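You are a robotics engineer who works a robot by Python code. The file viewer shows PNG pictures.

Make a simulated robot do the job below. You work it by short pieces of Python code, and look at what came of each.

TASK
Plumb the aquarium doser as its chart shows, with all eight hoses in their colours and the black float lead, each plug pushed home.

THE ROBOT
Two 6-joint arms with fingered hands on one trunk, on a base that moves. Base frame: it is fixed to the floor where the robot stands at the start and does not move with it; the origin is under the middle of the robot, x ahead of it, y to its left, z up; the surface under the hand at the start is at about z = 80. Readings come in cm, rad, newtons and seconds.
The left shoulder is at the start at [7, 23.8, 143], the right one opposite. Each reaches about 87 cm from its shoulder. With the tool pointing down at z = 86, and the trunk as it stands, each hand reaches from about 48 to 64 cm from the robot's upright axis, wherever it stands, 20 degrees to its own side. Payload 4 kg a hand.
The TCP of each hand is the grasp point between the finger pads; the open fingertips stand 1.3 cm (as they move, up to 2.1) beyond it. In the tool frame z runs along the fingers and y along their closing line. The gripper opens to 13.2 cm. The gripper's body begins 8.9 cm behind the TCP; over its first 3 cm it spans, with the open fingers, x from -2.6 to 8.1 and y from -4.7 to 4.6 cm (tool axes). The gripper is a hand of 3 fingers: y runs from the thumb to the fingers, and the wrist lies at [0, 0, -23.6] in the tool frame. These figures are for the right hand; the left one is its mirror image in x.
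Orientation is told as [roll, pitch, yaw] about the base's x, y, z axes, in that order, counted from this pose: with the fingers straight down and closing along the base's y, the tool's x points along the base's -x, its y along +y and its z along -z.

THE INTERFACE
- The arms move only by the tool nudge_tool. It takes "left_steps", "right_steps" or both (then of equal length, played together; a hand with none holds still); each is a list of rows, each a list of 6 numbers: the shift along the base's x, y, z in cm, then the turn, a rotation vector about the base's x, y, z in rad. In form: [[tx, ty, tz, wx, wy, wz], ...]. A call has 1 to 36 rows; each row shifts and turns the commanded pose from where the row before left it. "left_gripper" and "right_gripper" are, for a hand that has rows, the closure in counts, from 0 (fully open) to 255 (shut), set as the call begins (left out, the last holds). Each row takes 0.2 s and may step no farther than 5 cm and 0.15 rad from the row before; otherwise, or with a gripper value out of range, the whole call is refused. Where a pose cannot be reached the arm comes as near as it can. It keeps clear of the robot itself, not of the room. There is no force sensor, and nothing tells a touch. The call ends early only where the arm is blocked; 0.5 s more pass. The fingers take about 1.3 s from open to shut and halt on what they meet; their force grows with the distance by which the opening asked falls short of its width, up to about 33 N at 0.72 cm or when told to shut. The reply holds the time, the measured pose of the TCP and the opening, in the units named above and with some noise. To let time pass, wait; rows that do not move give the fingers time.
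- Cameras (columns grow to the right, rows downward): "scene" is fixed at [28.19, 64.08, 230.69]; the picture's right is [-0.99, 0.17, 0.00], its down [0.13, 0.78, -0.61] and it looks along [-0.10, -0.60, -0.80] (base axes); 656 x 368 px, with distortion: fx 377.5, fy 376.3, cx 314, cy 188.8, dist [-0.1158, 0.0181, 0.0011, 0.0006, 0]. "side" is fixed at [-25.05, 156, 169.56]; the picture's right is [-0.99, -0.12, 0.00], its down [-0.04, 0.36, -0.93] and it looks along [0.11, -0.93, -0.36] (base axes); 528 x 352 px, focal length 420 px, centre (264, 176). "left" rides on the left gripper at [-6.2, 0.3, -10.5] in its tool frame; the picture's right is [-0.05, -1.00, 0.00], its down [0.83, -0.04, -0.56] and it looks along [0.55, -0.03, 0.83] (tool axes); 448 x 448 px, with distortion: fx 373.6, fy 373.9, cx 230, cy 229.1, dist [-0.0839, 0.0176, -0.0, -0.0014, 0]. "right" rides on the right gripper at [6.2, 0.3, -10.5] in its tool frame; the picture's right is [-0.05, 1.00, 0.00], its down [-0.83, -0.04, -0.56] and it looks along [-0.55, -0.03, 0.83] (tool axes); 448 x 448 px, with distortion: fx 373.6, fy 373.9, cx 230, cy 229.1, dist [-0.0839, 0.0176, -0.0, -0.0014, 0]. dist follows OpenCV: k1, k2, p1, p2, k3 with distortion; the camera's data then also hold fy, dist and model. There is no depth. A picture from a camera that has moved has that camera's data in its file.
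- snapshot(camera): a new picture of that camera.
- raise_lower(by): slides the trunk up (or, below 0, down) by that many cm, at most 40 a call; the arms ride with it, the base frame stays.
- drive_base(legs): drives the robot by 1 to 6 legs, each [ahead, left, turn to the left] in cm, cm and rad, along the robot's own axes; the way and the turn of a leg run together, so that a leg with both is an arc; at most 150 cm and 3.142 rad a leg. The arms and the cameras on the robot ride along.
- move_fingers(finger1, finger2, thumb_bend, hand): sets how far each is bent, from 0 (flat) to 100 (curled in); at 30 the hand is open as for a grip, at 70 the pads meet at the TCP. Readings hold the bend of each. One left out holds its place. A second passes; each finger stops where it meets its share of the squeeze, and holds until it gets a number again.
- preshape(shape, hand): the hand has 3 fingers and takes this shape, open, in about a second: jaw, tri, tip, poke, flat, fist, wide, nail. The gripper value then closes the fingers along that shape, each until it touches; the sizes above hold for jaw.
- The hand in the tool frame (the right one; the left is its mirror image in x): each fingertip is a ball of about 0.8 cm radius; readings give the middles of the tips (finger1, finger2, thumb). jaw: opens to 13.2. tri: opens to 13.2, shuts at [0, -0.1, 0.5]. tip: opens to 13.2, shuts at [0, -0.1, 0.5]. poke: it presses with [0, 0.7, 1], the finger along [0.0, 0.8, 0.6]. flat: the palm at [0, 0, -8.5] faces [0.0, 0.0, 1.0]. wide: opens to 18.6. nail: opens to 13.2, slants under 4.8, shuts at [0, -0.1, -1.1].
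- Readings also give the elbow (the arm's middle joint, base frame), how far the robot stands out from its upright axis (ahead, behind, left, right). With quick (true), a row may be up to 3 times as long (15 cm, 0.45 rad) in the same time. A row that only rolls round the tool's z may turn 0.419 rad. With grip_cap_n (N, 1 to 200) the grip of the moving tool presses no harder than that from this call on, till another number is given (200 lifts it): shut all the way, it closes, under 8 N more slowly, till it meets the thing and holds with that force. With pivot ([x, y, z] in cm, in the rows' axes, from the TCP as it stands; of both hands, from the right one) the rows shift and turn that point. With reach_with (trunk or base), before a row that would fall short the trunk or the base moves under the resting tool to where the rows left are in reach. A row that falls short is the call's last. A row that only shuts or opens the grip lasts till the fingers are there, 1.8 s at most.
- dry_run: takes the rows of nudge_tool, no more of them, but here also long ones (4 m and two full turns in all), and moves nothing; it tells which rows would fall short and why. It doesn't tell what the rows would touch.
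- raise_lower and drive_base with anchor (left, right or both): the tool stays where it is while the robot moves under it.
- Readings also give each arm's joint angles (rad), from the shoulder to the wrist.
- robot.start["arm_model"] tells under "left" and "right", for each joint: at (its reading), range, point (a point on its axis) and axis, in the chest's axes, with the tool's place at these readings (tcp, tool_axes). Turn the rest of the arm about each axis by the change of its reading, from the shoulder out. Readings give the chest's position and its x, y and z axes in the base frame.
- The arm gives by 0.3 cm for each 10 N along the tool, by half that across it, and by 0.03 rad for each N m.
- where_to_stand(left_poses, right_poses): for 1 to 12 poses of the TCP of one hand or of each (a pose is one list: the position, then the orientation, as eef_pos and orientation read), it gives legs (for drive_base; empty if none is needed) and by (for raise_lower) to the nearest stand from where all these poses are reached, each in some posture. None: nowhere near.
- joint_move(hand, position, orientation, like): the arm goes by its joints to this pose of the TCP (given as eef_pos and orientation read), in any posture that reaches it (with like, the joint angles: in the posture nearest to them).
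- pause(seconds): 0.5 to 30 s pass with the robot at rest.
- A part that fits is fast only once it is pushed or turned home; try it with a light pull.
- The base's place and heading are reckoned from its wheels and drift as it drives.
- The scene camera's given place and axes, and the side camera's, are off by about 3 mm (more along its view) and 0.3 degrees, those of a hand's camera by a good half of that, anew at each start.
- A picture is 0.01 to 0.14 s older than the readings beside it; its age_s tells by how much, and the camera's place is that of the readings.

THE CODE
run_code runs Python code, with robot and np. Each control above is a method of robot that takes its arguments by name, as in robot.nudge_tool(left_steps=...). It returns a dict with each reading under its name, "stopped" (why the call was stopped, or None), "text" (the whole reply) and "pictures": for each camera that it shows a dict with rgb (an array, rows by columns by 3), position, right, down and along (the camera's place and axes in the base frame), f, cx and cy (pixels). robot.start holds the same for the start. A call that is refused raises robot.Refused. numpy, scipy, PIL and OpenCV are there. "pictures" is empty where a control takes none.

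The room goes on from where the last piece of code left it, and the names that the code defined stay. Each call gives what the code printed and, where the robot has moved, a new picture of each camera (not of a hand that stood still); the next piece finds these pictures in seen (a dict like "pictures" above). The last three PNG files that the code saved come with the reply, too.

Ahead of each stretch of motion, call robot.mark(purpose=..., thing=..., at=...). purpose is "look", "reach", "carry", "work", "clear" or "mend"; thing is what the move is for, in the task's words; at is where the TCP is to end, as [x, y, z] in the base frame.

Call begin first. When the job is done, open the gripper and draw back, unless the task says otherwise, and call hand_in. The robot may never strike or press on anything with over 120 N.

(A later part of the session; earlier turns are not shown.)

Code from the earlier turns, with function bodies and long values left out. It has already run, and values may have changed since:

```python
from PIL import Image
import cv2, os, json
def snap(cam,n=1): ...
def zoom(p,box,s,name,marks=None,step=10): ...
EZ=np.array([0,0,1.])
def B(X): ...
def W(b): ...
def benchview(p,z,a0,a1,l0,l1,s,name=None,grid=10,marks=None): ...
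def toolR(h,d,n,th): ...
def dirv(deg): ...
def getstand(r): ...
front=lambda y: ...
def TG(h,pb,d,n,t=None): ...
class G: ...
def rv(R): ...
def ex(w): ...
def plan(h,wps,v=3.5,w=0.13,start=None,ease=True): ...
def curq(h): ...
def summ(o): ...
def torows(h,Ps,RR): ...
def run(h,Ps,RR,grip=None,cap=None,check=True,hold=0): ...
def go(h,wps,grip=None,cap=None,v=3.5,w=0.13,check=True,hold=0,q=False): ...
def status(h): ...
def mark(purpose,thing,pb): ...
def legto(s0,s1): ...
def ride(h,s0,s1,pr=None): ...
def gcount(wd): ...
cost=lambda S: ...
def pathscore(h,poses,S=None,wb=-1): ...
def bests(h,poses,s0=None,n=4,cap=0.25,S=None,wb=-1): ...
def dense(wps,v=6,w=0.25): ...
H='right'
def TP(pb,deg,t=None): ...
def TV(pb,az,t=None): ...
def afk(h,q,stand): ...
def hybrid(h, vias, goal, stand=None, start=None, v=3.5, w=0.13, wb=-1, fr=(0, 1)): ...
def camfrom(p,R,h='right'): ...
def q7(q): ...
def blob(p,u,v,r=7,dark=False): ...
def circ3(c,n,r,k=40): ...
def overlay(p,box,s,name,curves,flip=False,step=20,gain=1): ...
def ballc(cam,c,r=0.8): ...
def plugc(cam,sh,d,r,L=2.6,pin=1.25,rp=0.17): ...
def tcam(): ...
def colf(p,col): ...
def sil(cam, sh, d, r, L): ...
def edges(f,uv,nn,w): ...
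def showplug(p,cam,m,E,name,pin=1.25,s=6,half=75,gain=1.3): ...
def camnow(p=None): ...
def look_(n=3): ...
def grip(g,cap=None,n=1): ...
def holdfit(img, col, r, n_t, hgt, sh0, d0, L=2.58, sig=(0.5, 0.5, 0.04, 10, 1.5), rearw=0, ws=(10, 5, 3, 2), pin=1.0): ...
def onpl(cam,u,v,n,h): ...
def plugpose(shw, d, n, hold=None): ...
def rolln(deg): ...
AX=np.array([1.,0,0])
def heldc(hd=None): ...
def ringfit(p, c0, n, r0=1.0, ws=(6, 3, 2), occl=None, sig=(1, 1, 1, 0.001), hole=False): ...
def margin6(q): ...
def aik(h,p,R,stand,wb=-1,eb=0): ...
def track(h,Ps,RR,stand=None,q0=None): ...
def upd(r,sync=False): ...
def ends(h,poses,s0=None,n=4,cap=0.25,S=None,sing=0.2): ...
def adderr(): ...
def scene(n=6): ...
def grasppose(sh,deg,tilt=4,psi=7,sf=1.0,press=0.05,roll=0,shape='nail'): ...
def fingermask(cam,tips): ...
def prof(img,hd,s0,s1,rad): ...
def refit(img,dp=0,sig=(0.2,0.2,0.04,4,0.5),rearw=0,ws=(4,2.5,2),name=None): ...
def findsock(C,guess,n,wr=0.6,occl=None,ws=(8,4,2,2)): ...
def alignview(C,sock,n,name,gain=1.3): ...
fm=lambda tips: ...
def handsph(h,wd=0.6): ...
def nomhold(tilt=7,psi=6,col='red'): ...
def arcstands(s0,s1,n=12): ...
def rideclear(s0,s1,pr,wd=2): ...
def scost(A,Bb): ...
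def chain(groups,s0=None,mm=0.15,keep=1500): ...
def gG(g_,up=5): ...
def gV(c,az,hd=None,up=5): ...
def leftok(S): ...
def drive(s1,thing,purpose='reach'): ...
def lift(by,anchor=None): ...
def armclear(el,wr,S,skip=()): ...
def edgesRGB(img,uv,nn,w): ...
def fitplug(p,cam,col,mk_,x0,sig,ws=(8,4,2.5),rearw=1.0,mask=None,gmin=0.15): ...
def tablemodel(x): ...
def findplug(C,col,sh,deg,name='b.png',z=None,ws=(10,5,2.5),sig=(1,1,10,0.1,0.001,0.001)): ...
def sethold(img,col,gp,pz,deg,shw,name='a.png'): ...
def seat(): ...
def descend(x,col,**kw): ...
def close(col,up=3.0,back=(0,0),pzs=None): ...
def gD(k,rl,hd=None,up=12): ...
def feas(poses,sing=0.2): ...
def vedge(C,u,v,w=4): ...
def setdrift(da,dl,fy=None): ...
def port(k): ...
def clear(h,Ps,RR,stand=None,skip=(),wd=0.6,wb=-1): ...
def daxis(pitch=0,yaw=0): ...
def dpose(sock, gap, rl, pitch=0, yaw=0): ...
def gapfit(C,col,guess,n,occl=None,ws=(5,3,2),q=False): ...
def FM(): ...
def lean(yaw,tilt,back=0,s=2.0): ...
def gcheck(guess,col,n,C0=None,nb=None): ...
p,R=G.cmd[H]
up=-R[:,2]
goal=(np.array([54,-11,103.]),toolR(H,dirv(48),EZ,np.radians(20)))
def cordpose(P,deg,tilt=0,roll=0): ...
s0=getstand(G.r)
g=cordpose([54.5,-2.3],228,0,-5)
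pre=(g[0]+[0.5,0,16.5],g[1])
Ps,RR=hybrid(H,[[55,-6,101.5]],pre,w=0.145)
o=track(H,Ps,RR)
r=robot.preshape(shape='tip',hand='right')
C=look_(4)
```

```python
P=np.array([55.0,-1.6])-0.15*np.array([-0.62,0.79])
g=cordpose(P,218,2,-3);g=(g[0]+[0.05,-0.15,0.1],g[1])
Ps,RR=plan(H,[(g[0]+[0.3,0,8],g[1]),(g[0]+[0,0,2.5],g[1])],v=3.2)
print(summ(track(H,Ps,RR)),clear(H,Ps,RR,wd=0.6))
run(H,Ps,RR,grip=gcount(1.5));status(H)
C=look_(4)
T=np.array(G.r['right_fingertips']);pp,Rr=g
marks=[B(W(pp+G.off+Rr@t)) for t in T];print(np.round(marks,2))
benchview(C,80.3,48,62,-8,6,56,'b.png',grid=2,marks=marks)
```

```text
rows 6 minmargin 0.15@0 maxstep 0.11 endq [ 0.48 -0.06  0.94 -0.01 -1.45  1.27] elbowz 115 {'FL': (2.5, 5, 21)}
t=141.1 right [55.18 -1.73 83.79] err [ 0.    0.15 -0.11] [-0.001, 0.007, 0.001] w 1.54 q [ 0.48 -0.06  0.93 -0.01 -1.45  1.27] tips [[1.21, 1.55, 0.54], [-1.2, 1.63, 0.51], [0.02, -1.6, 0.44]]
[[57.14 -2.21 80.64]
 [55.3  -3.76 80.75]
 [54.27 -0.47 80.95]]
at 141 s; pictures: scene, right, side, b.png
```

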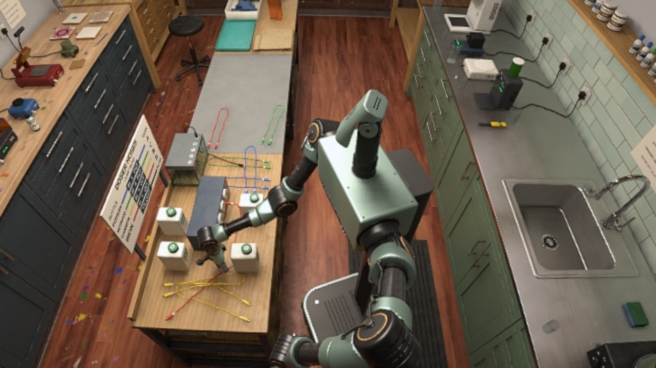

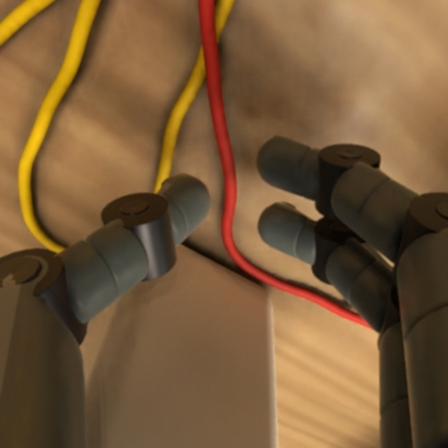

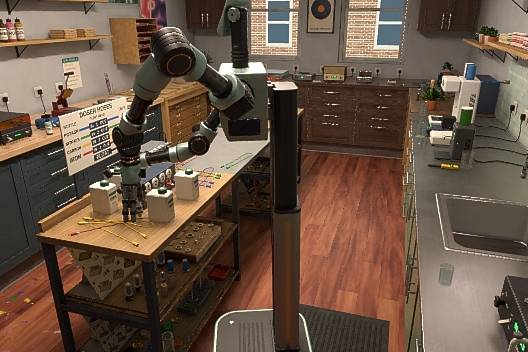

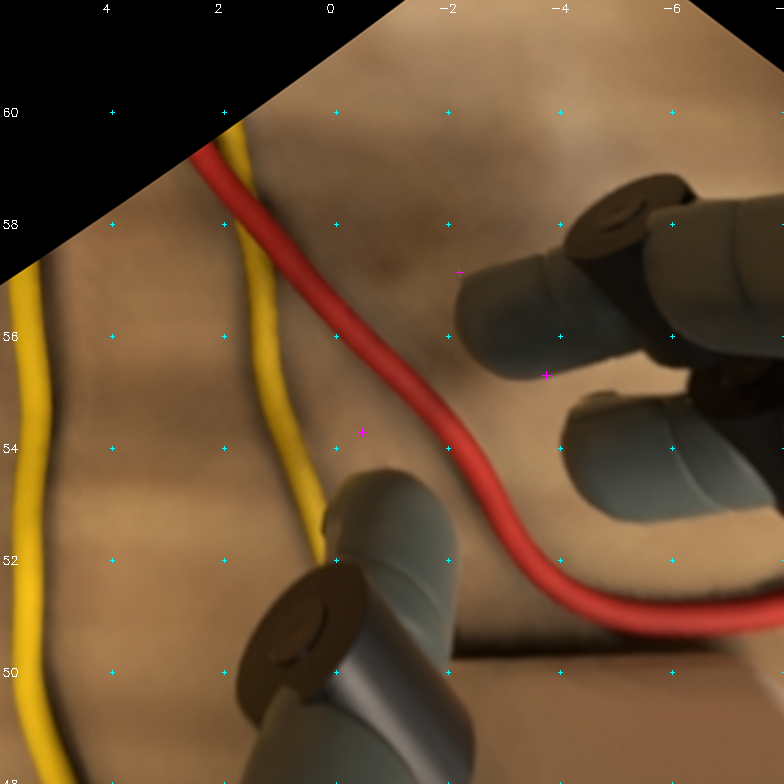

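```python
g=cordpose(P+[0,0.02],218,0.5,-1);g=(g[0]+[0.05,-0.15,0.0],g[1])
print(clear(H,[g[0]],[g[1]],wd=0.6,skip=('table',)))
go(H,[(g[0]+[0,0,0.8],g[1]),g],v=1.2)
grip(255,15)
p,R=G.cmd[H]
mark('work','red hose, to draw it out from under the yellow hoses',[52,-17,110])
run(H,np.array([p+[0,0,0.6],p+[0,0,1.6],p+[0,-0.3,3]]),np.array([R]*3),grip=255,cap=200);status(H)
C=look_(4);zoom(C['rgb'],(130,100,330,300),4,'a.png')
```

```text
{'FL': (1.7, 0, 31)}
t=142.4 right [55.22 -1.67 81.39] err [0.07 0.18 0.09] [-0.006, 0.008, 0.003] w 1.65 q [ 0.5  -0.07  0.83 -0.05 -1.33  1.28] tips [[1.15, 1.34, 0.4], [-1.22, 1.45, 0.43], [0.02, -1.6, 0.44]]
t=143.1 right [54.72 -1.71 81.3 ] err [-0.43  0.14  0.  ] [-0.003, 0.018, 0.003] w 0.38 q [ 0.5  -0.07  0.83 -0.04 -1.34  1.28] tips [[1.26, 1.01, 0.5], [-1.16, 1.1, 0.52], [0.02, -1.12, 0.42]]
t=144.2 right [55.01 -1.98 84.09] err [-0.14  0.17 -0.21] [-0.005, 0.006, 0.003] w 0.0 q [ 0.44 -0.08  1.01 -0.06 -1.45  1.28] tips [[1.18, 0.36, 0.47], [-1.19, 0.46, 0.55], [-0.01, -0.91, 0.43]]
at 144 s; pictures: scene, right, side, a.png
```

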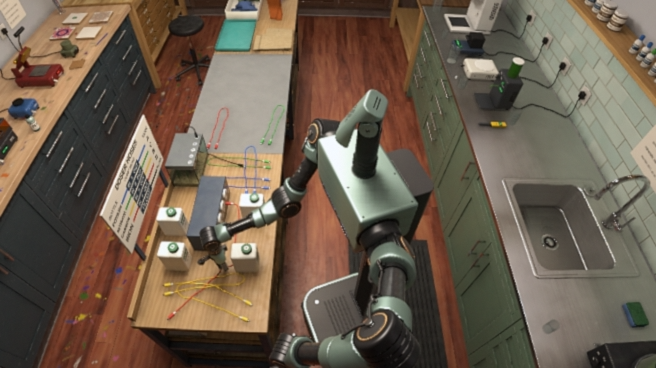

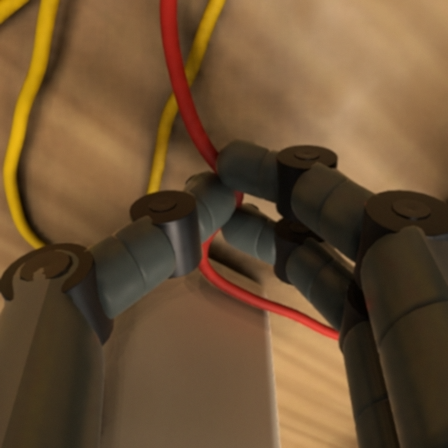

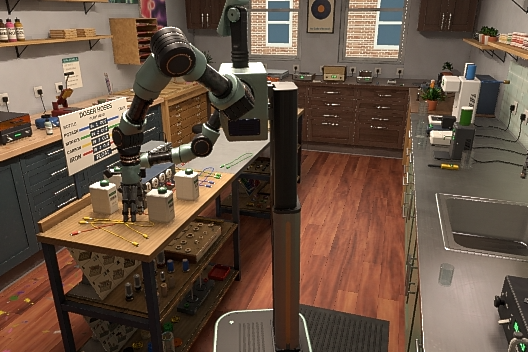

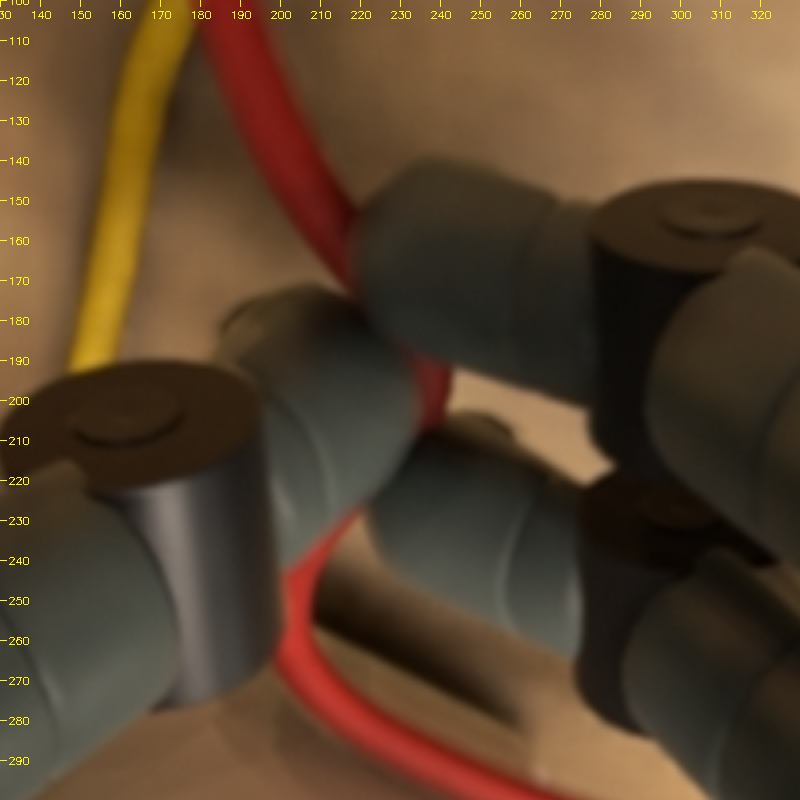

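```python
Rc=lambda d,t=0:toolR(H,dirv(d),EZ,np.radians(t))
Ps,RR=plan(H,[(np.array([55,-4.5,88.]),Rc(205)),(np.array([54.2,-9,90.5]),Rc(185)),(np.array([53.7,-17,91.5]),Rc(180)),(np.array([53.5,-25,94.]),Rc(180))],v=2.4,w=0.13)
o=track(H,Ps,RR);cl=clear(H,Ps,RR,wd=0.3);print(summ(o),cl)
if min(x[1] for x in o)>0.05 and min(v[0] for k,v in cl.items())>0.8:
    run(H,Ps,RR);status(H)
    S=scene(6);benchview(S,80.7,33,95,-40,30,12,'a.png')
```

```text
rows 13 minmargin 0.28@7 maxstep 0.12 endq [ 0.11  0.54  1.62  0.55 -1.71  1.93] elbowz 113 {'doser': (-0.1, 3, 8), 'FL': (2.3, 2, 18), 'FR': (2.6, 11, 5), 'heads': (0.34, 5, 4)}
at 144 s; pictures: none, as the robot has not moved
```

```python
Ps,RR=plan(H,[(np.array([54.7,-3.5,88.]),Rc(197)),(np.array([53.9,-7.5,90.5]),Rc(180)),(np.array([53.6,-17,91.5]),Rc(180)),(np.array([53.4,-25,94.]),Rc(180))],v=2.4,w=0.13)
o=track(H,Ps,RR);cl=clear(H,Ps,RR,wd=0.3);print(summ(o),cl)
if min(x[1] for x in o)>0.05 and min(v[0] for k,v in cl.items())>0.6:
    run(H,Ps,RR);status(H)
    S=scene(6);benchview(S,80.7,33,95,-40,30,12,'a.png')
```

```text
rows 14 minmargin 0.28@7 maxstep 0.12 endq [ 0.11  0.55  1.63  0.55 -1.71  1.93] elbowz 113 {'doser': (1.2, 4, 8), 'FL': (2.2, 5, 1), 'FR': (2.5, 12, 5), 'heads': (0.85, 6, 4)}
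t=148.5 right [ 53.18 -24.98  93.54] err [-0.22  0.02 -0.46] [-0.002, 0.003, -0.001] w 0.0 q [ 0.1   0.53  1.62  0.54 -1.7   1.93] tips [[1.2, 0.02, 0.36], [-1.16, 0.28, 0.44], [-0.02, -0.68, 0.36]]
at 148 s; pictures: scene, right, side, a.png
```

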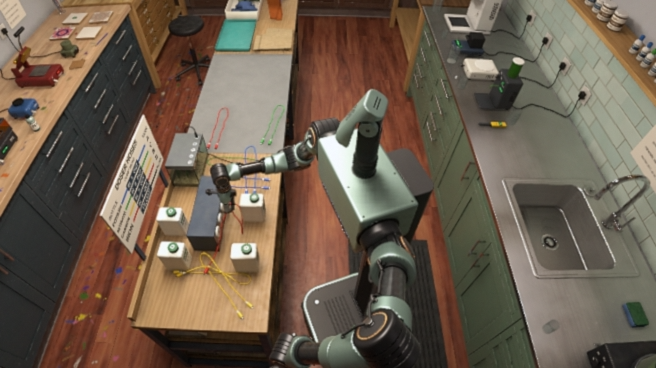

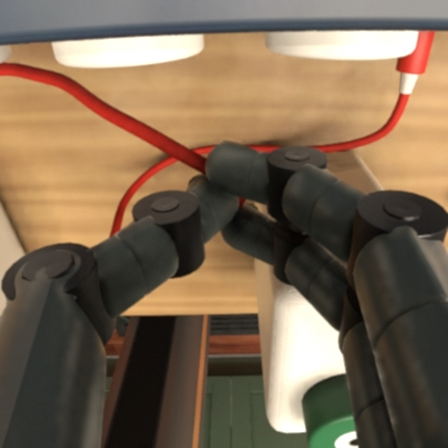

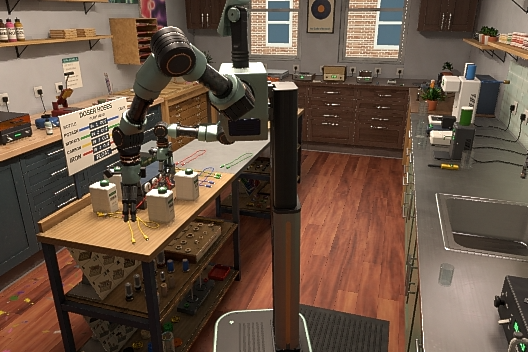

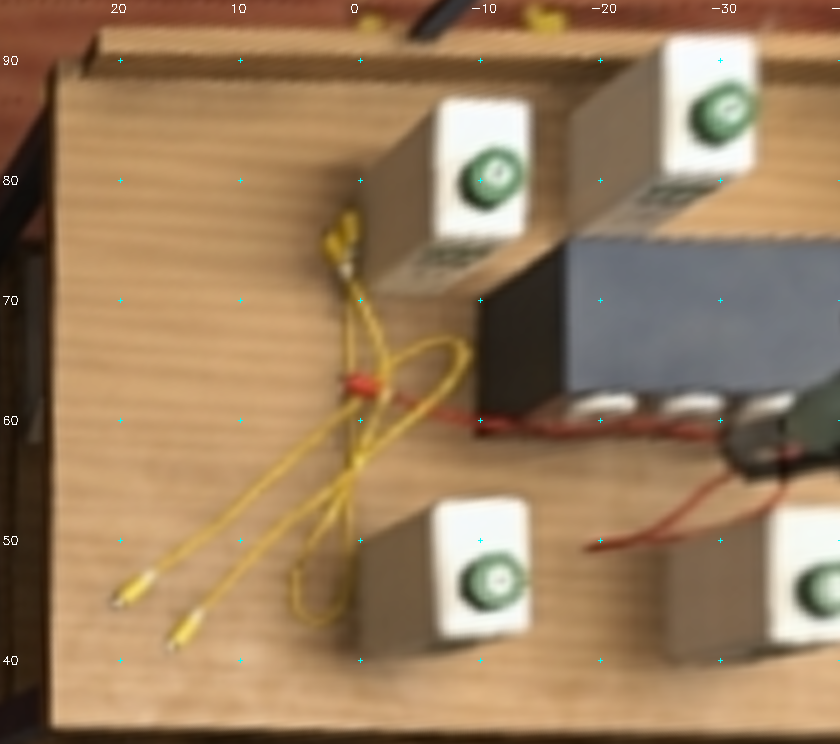

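```python
Ps,RR=plan(H,[(np.array([53.8,-20,100.5]),Rc(180,-5)),(np.array([54.8,-13,106]),Rc(180,-14)),(np.array([55,-14,110]),Rc(180,-18))],v=2.4,w=0.13)
o=track(H,Ps,RR);cl=clear(H,Ps,RR,wd=0.3);print(summ(o),cl)
if min(x[1] for x in o)>0.05:
    run(H,Ps,RR);status(H)
    S=scene(6);benchview(S,80.7,33,95,-40,30,12,'a.png')
    zoom(snap('side',4)['rgb'],(80,140,200,250),7,'b.png')
```

```text
rows 10 minmargin -0.01@9 maxstep 0.11 endq [ 0.25  0.27  2.09  0.18 -2.01  1.99] elbowz 113 {'doser': (3.0, 0, 0), 'FR': (3.2, 0, 3), 'heads': (3.55, 0, 0)}
at 148 s; pictures: none, as the robot has not moved
```

```python
Ps,RR=plan(H,[(np.array([53.8,-20,100.5]),Rc(180,-9)),(np.array([54.8,-13,106]),Rc(180,-22)),(np.array([55,-14,110]),Rc(180,-29))],v=2.4,w=0.13)
o=track(H,Ps,RR);cl=clear(H,Ps,RR,wd=0.3);print(summ(o),cl)
if min(x[1] for x in o)>0.05:
    run(H,Ps,RR);status(H)
    S=scene(6);benchview(S,80.7,33,95,-40,30,12,'a.png')
    zoom(snap('side',4)['rgb'],(80,140,200,250),7,'b.png')
```

```text
rows 10 minmargin 0.17@6 maxstep 0.13 endq [ 0.11  0.24  2.21  0.06 -1.82  1.97] elbowz 112 {'doser': (3.0, 0, 0), 'FR': (3.2, 0, 3), 'heads': (3.56, 0, 0)}
t=150.9 right [ 54.71 -13.73 109.94] err [-0.29  0.27 -0.06] [-0.005, 0.001, -0.001] w 0.0 q [ 0.11  0.19  2.22  0.01 -1.83  1.94] tips [[1.2, 0.02, 0.36], [-1.16, 0.28, 0.44], [-0.02, -0.68, 0.36]]
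at 152 s; pictures: scene, right, side, a.png, b.png
```

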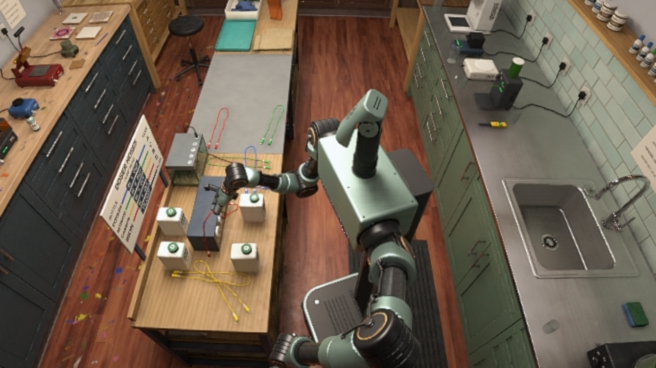

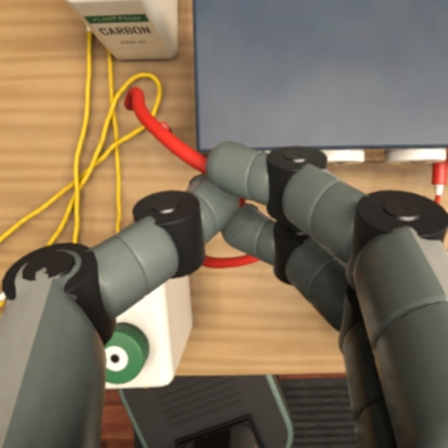

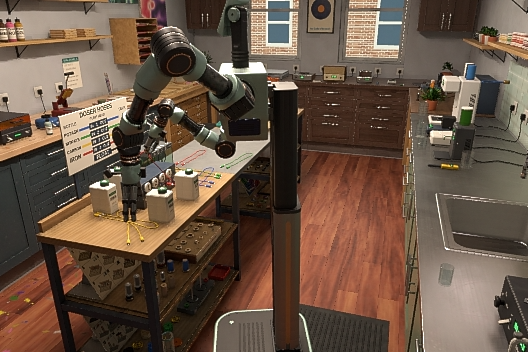

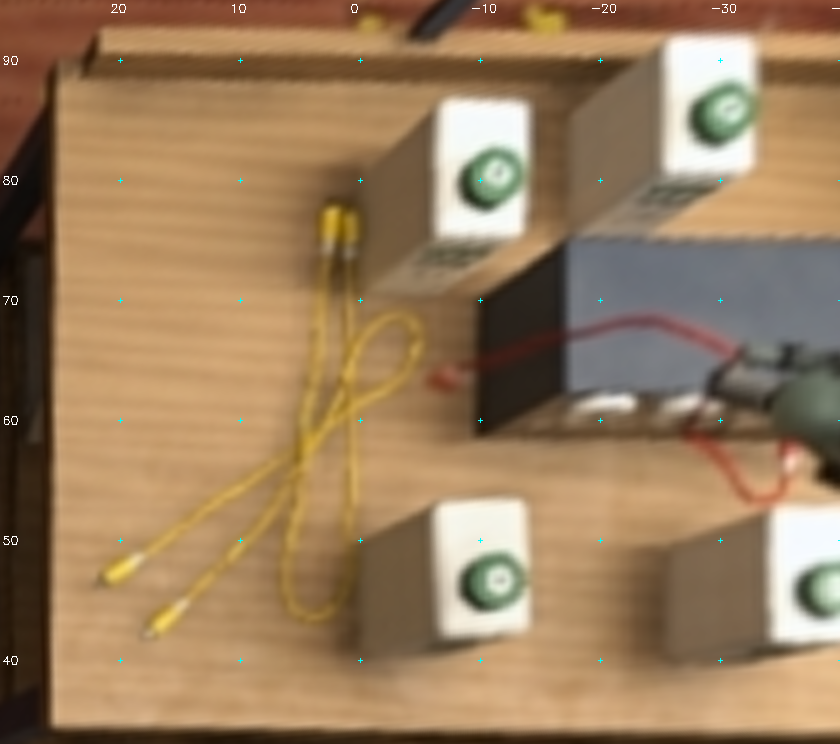

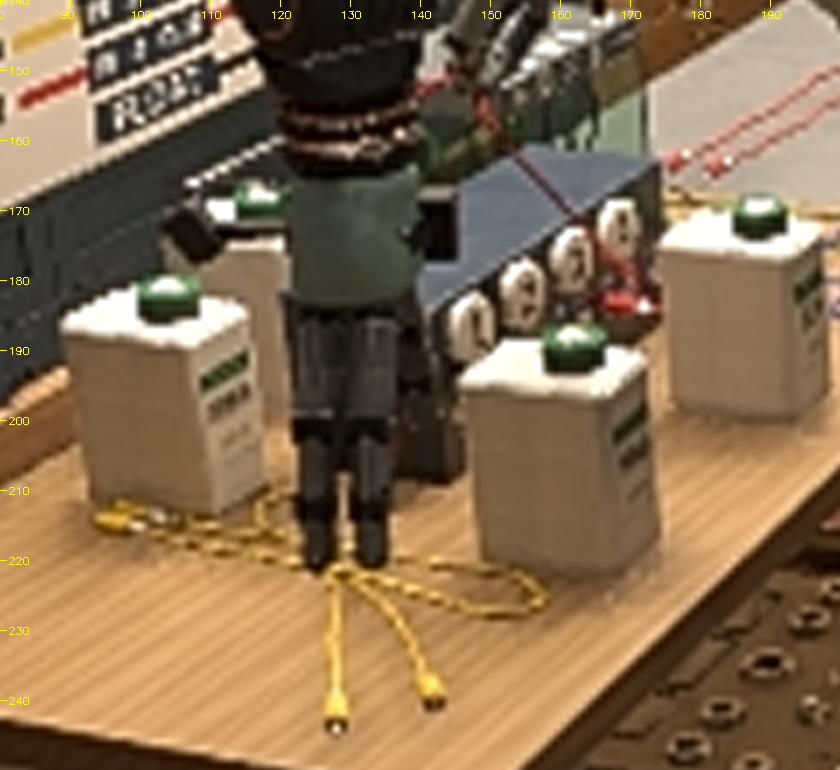

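```python
p,R=G.cmd[H];zr=lambda d,t=0:ex(np.array([0,1,0])*np.radians(t))@ex(-R[:,2]*np.radians(d))@R
wp=[(np.array([51.5,-16,111.]),zr(35,2)),(np.array([51.5,-21.5,112.]),zr(70,4)),(np.array([47,-20,112.5]),zr(105,4))]
Ps,RR=plan(H,wp,v=2.0,w=0.125)
o=track(H,Ps,RR);cl=clear(H,Ps,RR,wd=0.3);print(summ(o),cl,RR[-1][:,0],RR[-1][:,2])
if min(x[1] for x in o)>0.04 and max(x[2] for x in o)<0.35:
    mark('carry','red hose, free plug to the open space between the front bottles',wp[-1][0])
    run(H,Ps,RR);status(H)
    S=scene(6);benchview(S,80.7,28,90,-45,25,12,'a.png')
    zoom(snap('side',4)['rgb'],(100,120,220,230),7,'b.png')
```

```text
rows 16 minmargin 0.02@15 maxstep 0.15 endq [-0.16  0.97  2.49  0.65 -1.7   0.75] elbowz 112 {} [-0.23  0.97 -0.11] [ 0.42 -0.   -0.91]
at 152 s; pictures: none, as the robot has not moved
```

```python
wp=[(np.array([52,-16,111.]),zr(37,2)),(np.array([52,-21,112.]),zr(75,5)),(np.array([48.5,-19,112.]),zr(115,6))]
Ps,RR=plan(H,wp,v=2.0,w=0.125)
o=track(H,Ps,RR);cl=clear(H,Ps,RR,wd=0.3);print(summ(o),cl,RR[-1][:,0],RR[-1][:,2])
if min(x[1] for x in o)>0.04 and max(x[2] for x in o)<0.35:
    mark('carry','red hose, free plug to the open space between the front bottles',wp[-1][0])
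    run(H,Ps,RR);status(H)
    S=scene(6);benchview(S,80.7,28,90,-45,25,12,'a.png')
    zoom(snap('side',4)['rgb'],(100,120,220,230),7,'b.png')
```

```text
rows 18 minmargin 0.10@17 maxstep 0.14 endq [-0.04  0.73  2.42  0.56 -1.86  0.39] elbowz 112 {} [-0.39  0.91 -0.17] [ 0.39 -0.   -0.92]
t=155.8 right [ 48.39 -18.83 111.86] err [-0.11  0.17 -0.14] [-0.009, 0.003, -0.003] w 0.0 q [-0.03  0.67  2.42  0.5  -1.91  0.34] tips [[1.19, 0.01, 0.31], [-1.16, 0.28, 0.44], [-0.02, -0.68, 0.36]]
at 157 s; pictures: scene, right, side, a.png, b.png
```

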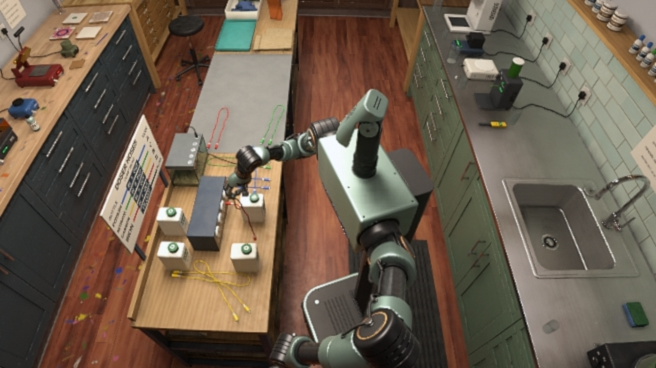

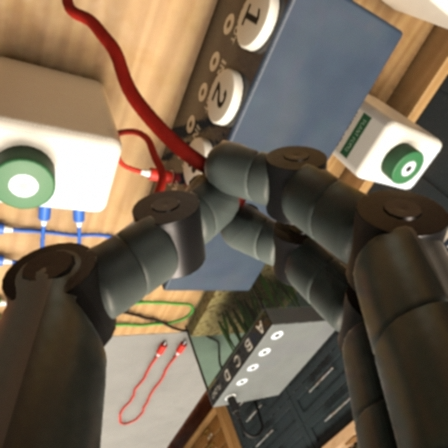

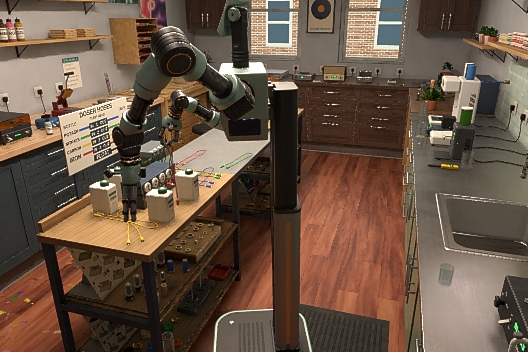

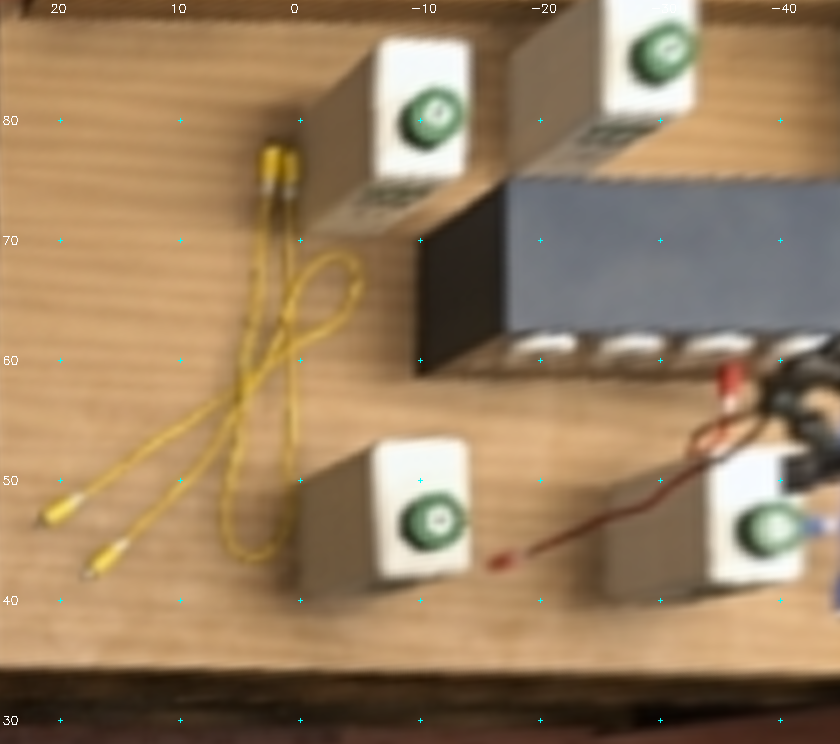

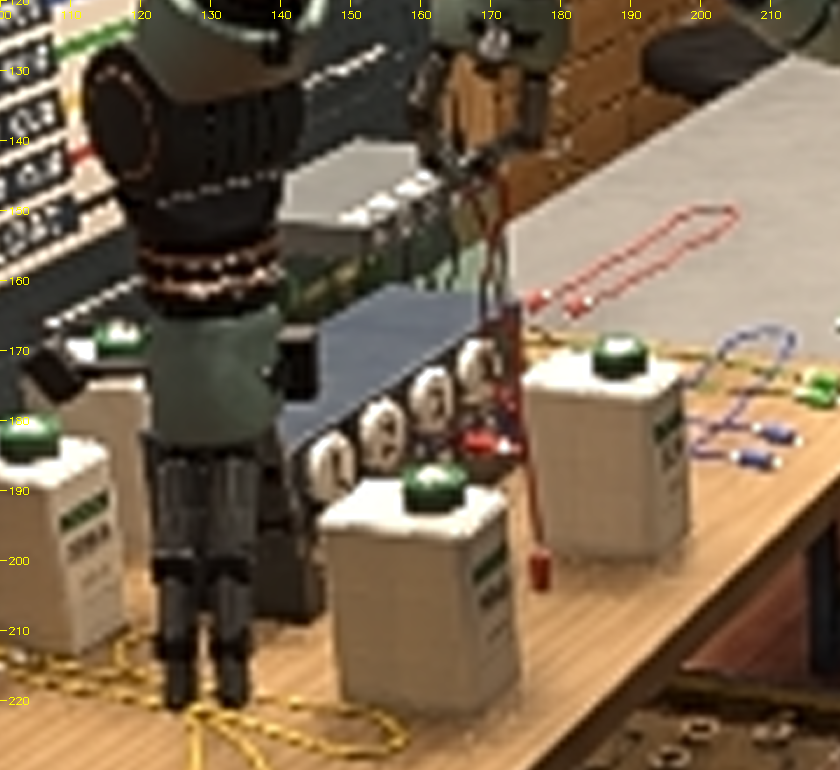

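```python
p,R=G.cmd[H];rl_=lambda t:ex(np.array([0,1,0])*np.radians(t))@R
wp=[(np.array([48.2,-20.5,110.]),rl_(1)),(np.array([51,-22,106.]),rl_(5)),(np.array([53.5,-22,98.]),rl_(12))]
Ps,RR=plan(H,wp,v=2.0,w=0.125)
o=track(H,Ps,RR);cl=clear(H,Ps,RR,wd=0.3);print(summ(o),cl)
if min(x[1] for x in o)>0.04 and max(x[2] for x in o)<0.35 and min([9]+[v[0] for v in cl.values()])>1:
    run(H,Ps,RR);status(H)
    S=scene(6);benchview(S,80.7,28,70,-45,5,16,'a.png')
    zoom(snap('side',4)['rgb'],(100,120,220,230),7,'b.png')
```

```text
rows 10 minmargin 0.10@0 maxstep 0.14 endq [ 0.01  0.54  1.88  0.47 -1.66  0.05] elbowz 116 {}
t=162.1 right [ 53.43 -21.72  97.77] err [-0.07  0.28 -0.23] [0.001, -0.0, 0.001] w 0.0 q [ 0.01  0.53  1.88  0.46 -1.66  0.04] tips [[1.19, 0.01, 0.31], [-1.16, 0.28, 0.44], [-0.02, -0.68, 0.36]]
at 162 s; pictures: scene, right, side, a.png, b.png
```

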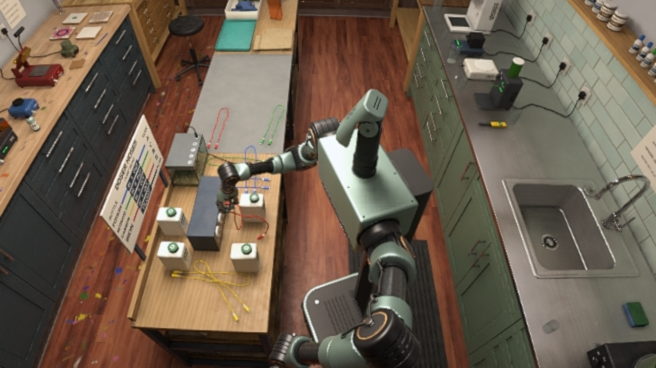

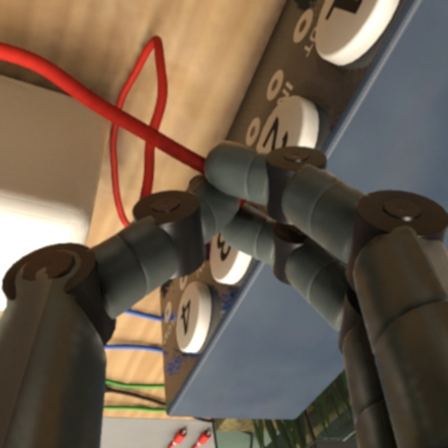

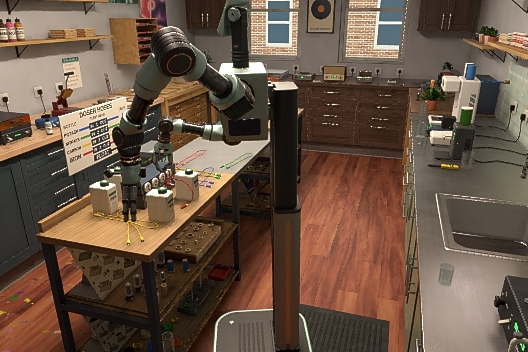

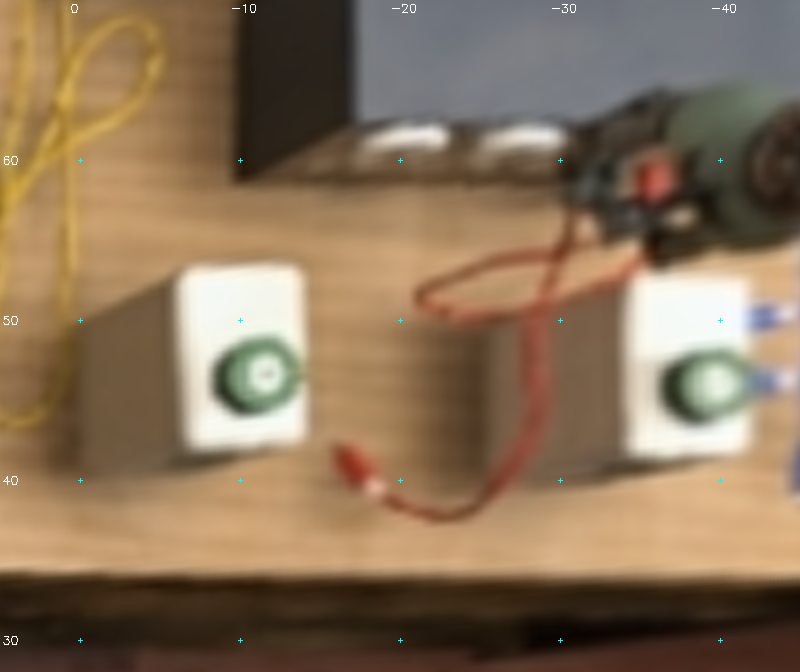

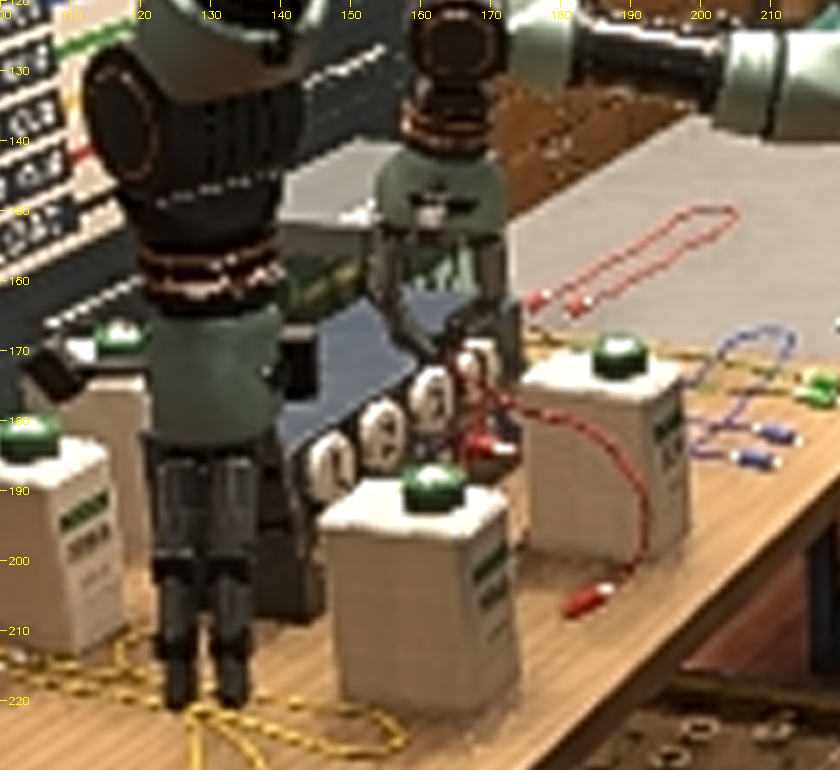

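```python
wp=[(np.array([52.5,-19.5,94.]),ex(np.array([0,1,0])*-0.12)@Rc(318)),(np.array([51.3,-16.5,87.]),ex(np.array([0,1,0])*-0.03)@Rc(340))]
Ps,RR=plan(H,wp,v=2.0,w=0.125)
o=track(H,Ps,RR);cl=clear(H,Ps,RR,wd=0.3);print(summ(o),cl)
if min(x[1] for x in o)>0.04 and max(x[2] for x in o)<0.35 and min([9]+[v[0] for v in cl.values()])>1:
    run(H,Ps,RR);status(H)
    S=scene(6);benchview(S,80.7,28,70,-45,5,16,'a.png')
    zoom(snap('side',4)['rgb'],(100,120,220,230),7,'b.png')
```

```text
rows 9 minmargin 0.33@2 maxstep 0.13 endq [ 0.1   0.23  1.53  0.22 -1.58 -0.9 ] elbowz 112 {'doser': (1.9, 6, 9), 'FL': (2.6, 8, 8), 'FR': (3.1, 5, 18), 'heads': (1.28, 6, 9)}
t=164.9 right [ 51.37 -16.29  86.98] err [ 0.07  0.21 -0.02] [-0.005, -0.001, 0.001] w 0.0 q [ 0.1   0.22  1.53  0.21 -1.58 -0.9 ] tips [[1.19, 0.01, 0.31], [-1.16, 0.28, 0.44], [-0.02, -0.68, 0.36]]
at 166 s; pictures: scene, right, side, a.png, b.png
```

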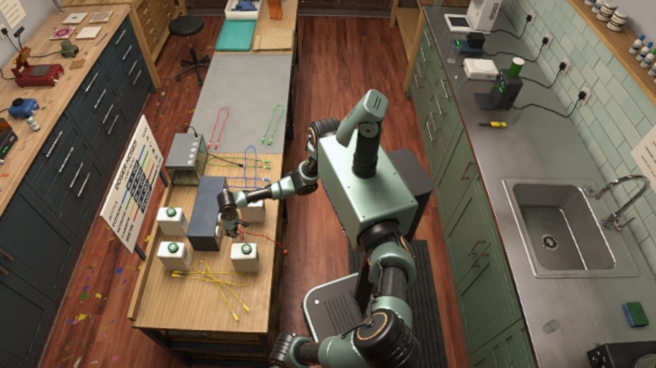

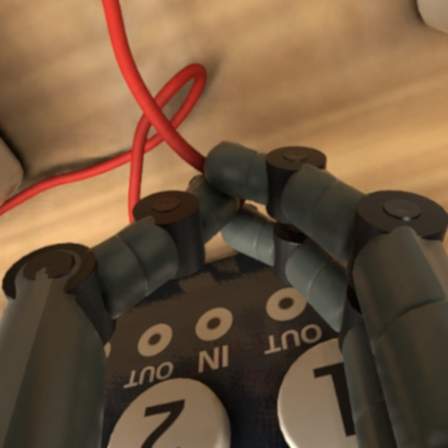

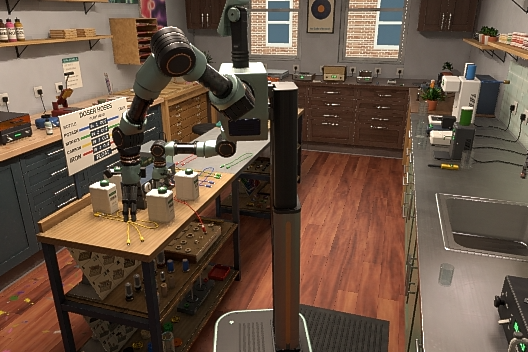

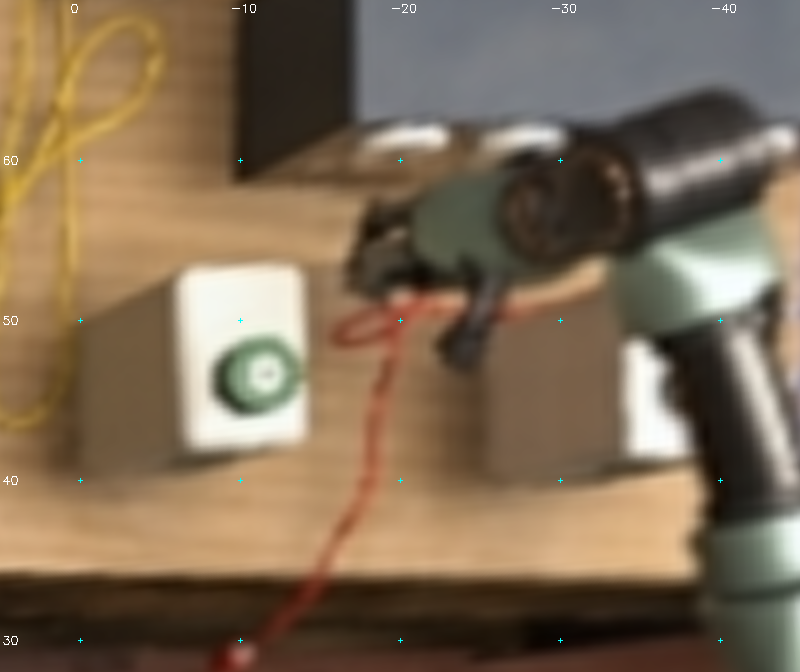

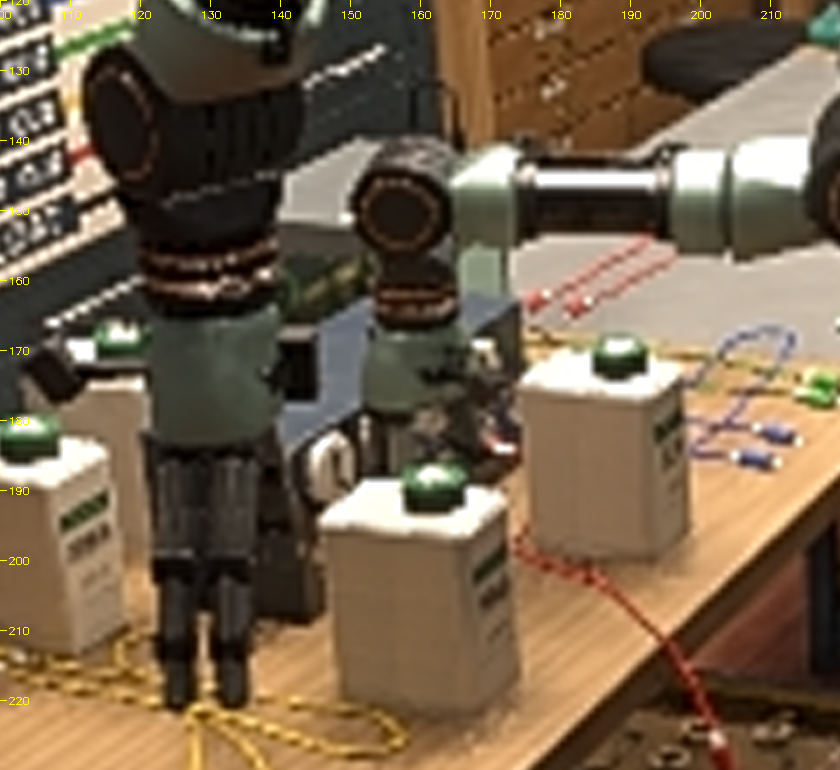

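```python
Ryb=lambda t:ex(np.array([0,1,0])*np.radians(t))
wp=[(np.array([51.8,-18.5,94.]),Ryb(-6)@Rc(340)),(np.array([53.5,-21,99.5]),Ryb(-12)@Rc(338)),(np.array([56,-22,102.]),Ryb(-15)@Rc(338))]
Ps,RR=plan(H,wp,v=2.0,w=0.125)
o=track(H,Ps,RR);cl=clear(H,Ps,RR,wd=0.3);print(summ(o),cl)
if min(x[1] for x in o)>0.04 and max(x[2] for x in o)<0.35 and min([9]+[v[0] for v in cl.values()])>0.9:
    mark('mend','red hose, free plug back onto the bench',wp[-1][0])
    run(H,Ps,RR);status(H)
    S=scene(6);benchview(S,80.7,28,70,-45,5,16,'a.png')
    zoom(snap('side',4)['rgb'],(100,120,220,230),7,'b.png')
```

```text
rows 10 minmargin 0.30@5 maxstep 0.07 endq [ 0.07  0.59  1.92  0.49 -1.69 -0.68] elbowz 112 {'doser': (2.7, 0, 9), 'FL': (2.8, 0, 8), 'FR': (3.3, 2, 18), 'heads': (1.81, 0, 9)}
t=168.2 right [ 55.7  -21.82 102.09] err [-0.3   0.18  0.09] [-0.006, 0.007, 0.003] w 0.0 q [ 0.08  0.56  1.93  0.47 -1.71 -0.69] tips [[1.19, 0.01, 0.31], [-1.16, 0.28, 0.44], [-0.02, -0.68, 0.36]]
at 168 s; pictures: scene, right, side, a.png, b.png
```

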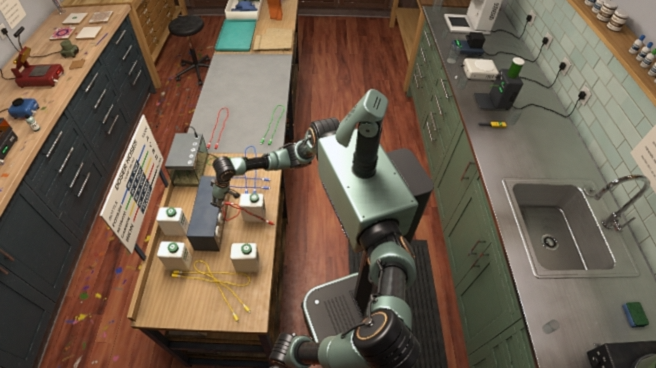

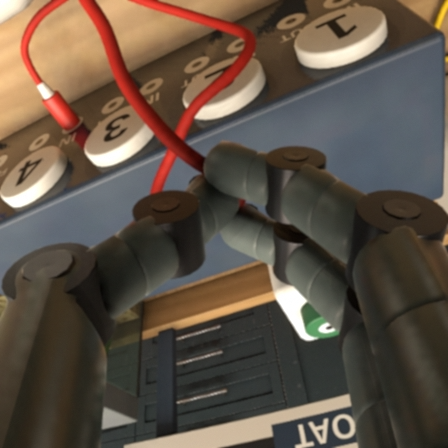

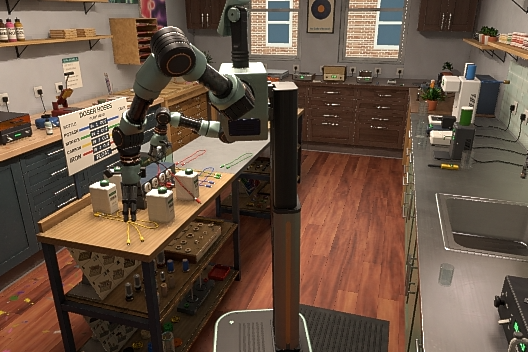

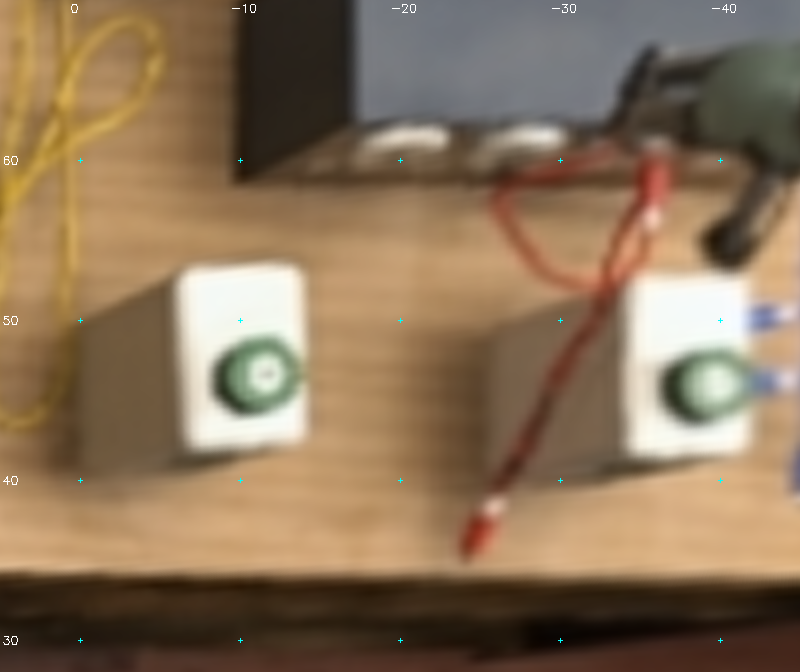

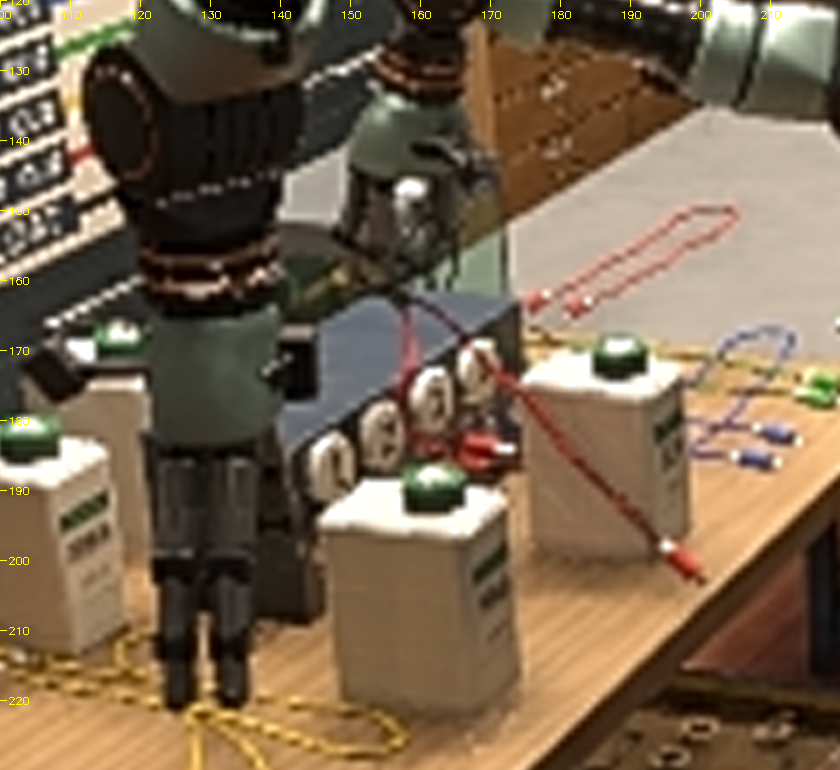

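```python
wp=[(np.array([57,-13,101.]),Ryb(-13)@Rc(345)),(np.array([57,-6,96.5]),Ryb(-8)@Rc(340)),(np.array([57.2,-3.5,91.]),Ryb(-2)@Rc(315))]
Ps,RR=plan(H,wp,v=2.0,w=0.1)
o=track(H,Ps,RR);cl=clear(H,Ps,RR,wd=0.3);print(summ(o),cl)
if min(x[1] for x in o)>0.04 and max(x[2] for x in o)<0.35 and min([9]+[v[0] for v in cl.values()])>0.9:
    mark('carry','red hose, to lay its free plug flat between the front bottles',wp[-1][0])
    run(H,Ps,RR);status(H)
    S=scene(6);benchview(S,80.7,28,72,-40,15,16,'a.png')
    zoom(snap('side',4)['rgb'],(100,120,220,230),7,'b.png')
```

```text
rows 15 minmargin 0.19@5 maxstep 0.10 endq [ 0.42 -0.05  1.26 -0.05 -1.63 -0.44] elbowz 113 {'FL': (2.7, 14, 18)}
t=171.6 right [57.1  -3.29 90.88] err [-0.1   0.21 -0.12] [-0.002, -0.004, -0.001] w 0.0 q [ 0.41 -0.06  1.27 -0.07 -1.63 -0.43] tips [[1.23, -0.12, 0.32], [-1.16, 0.28, 0.44], [-0.02, -0.68, 0.36]]
at 172 s; pictures: scene, right, side, a.png, b.png
```

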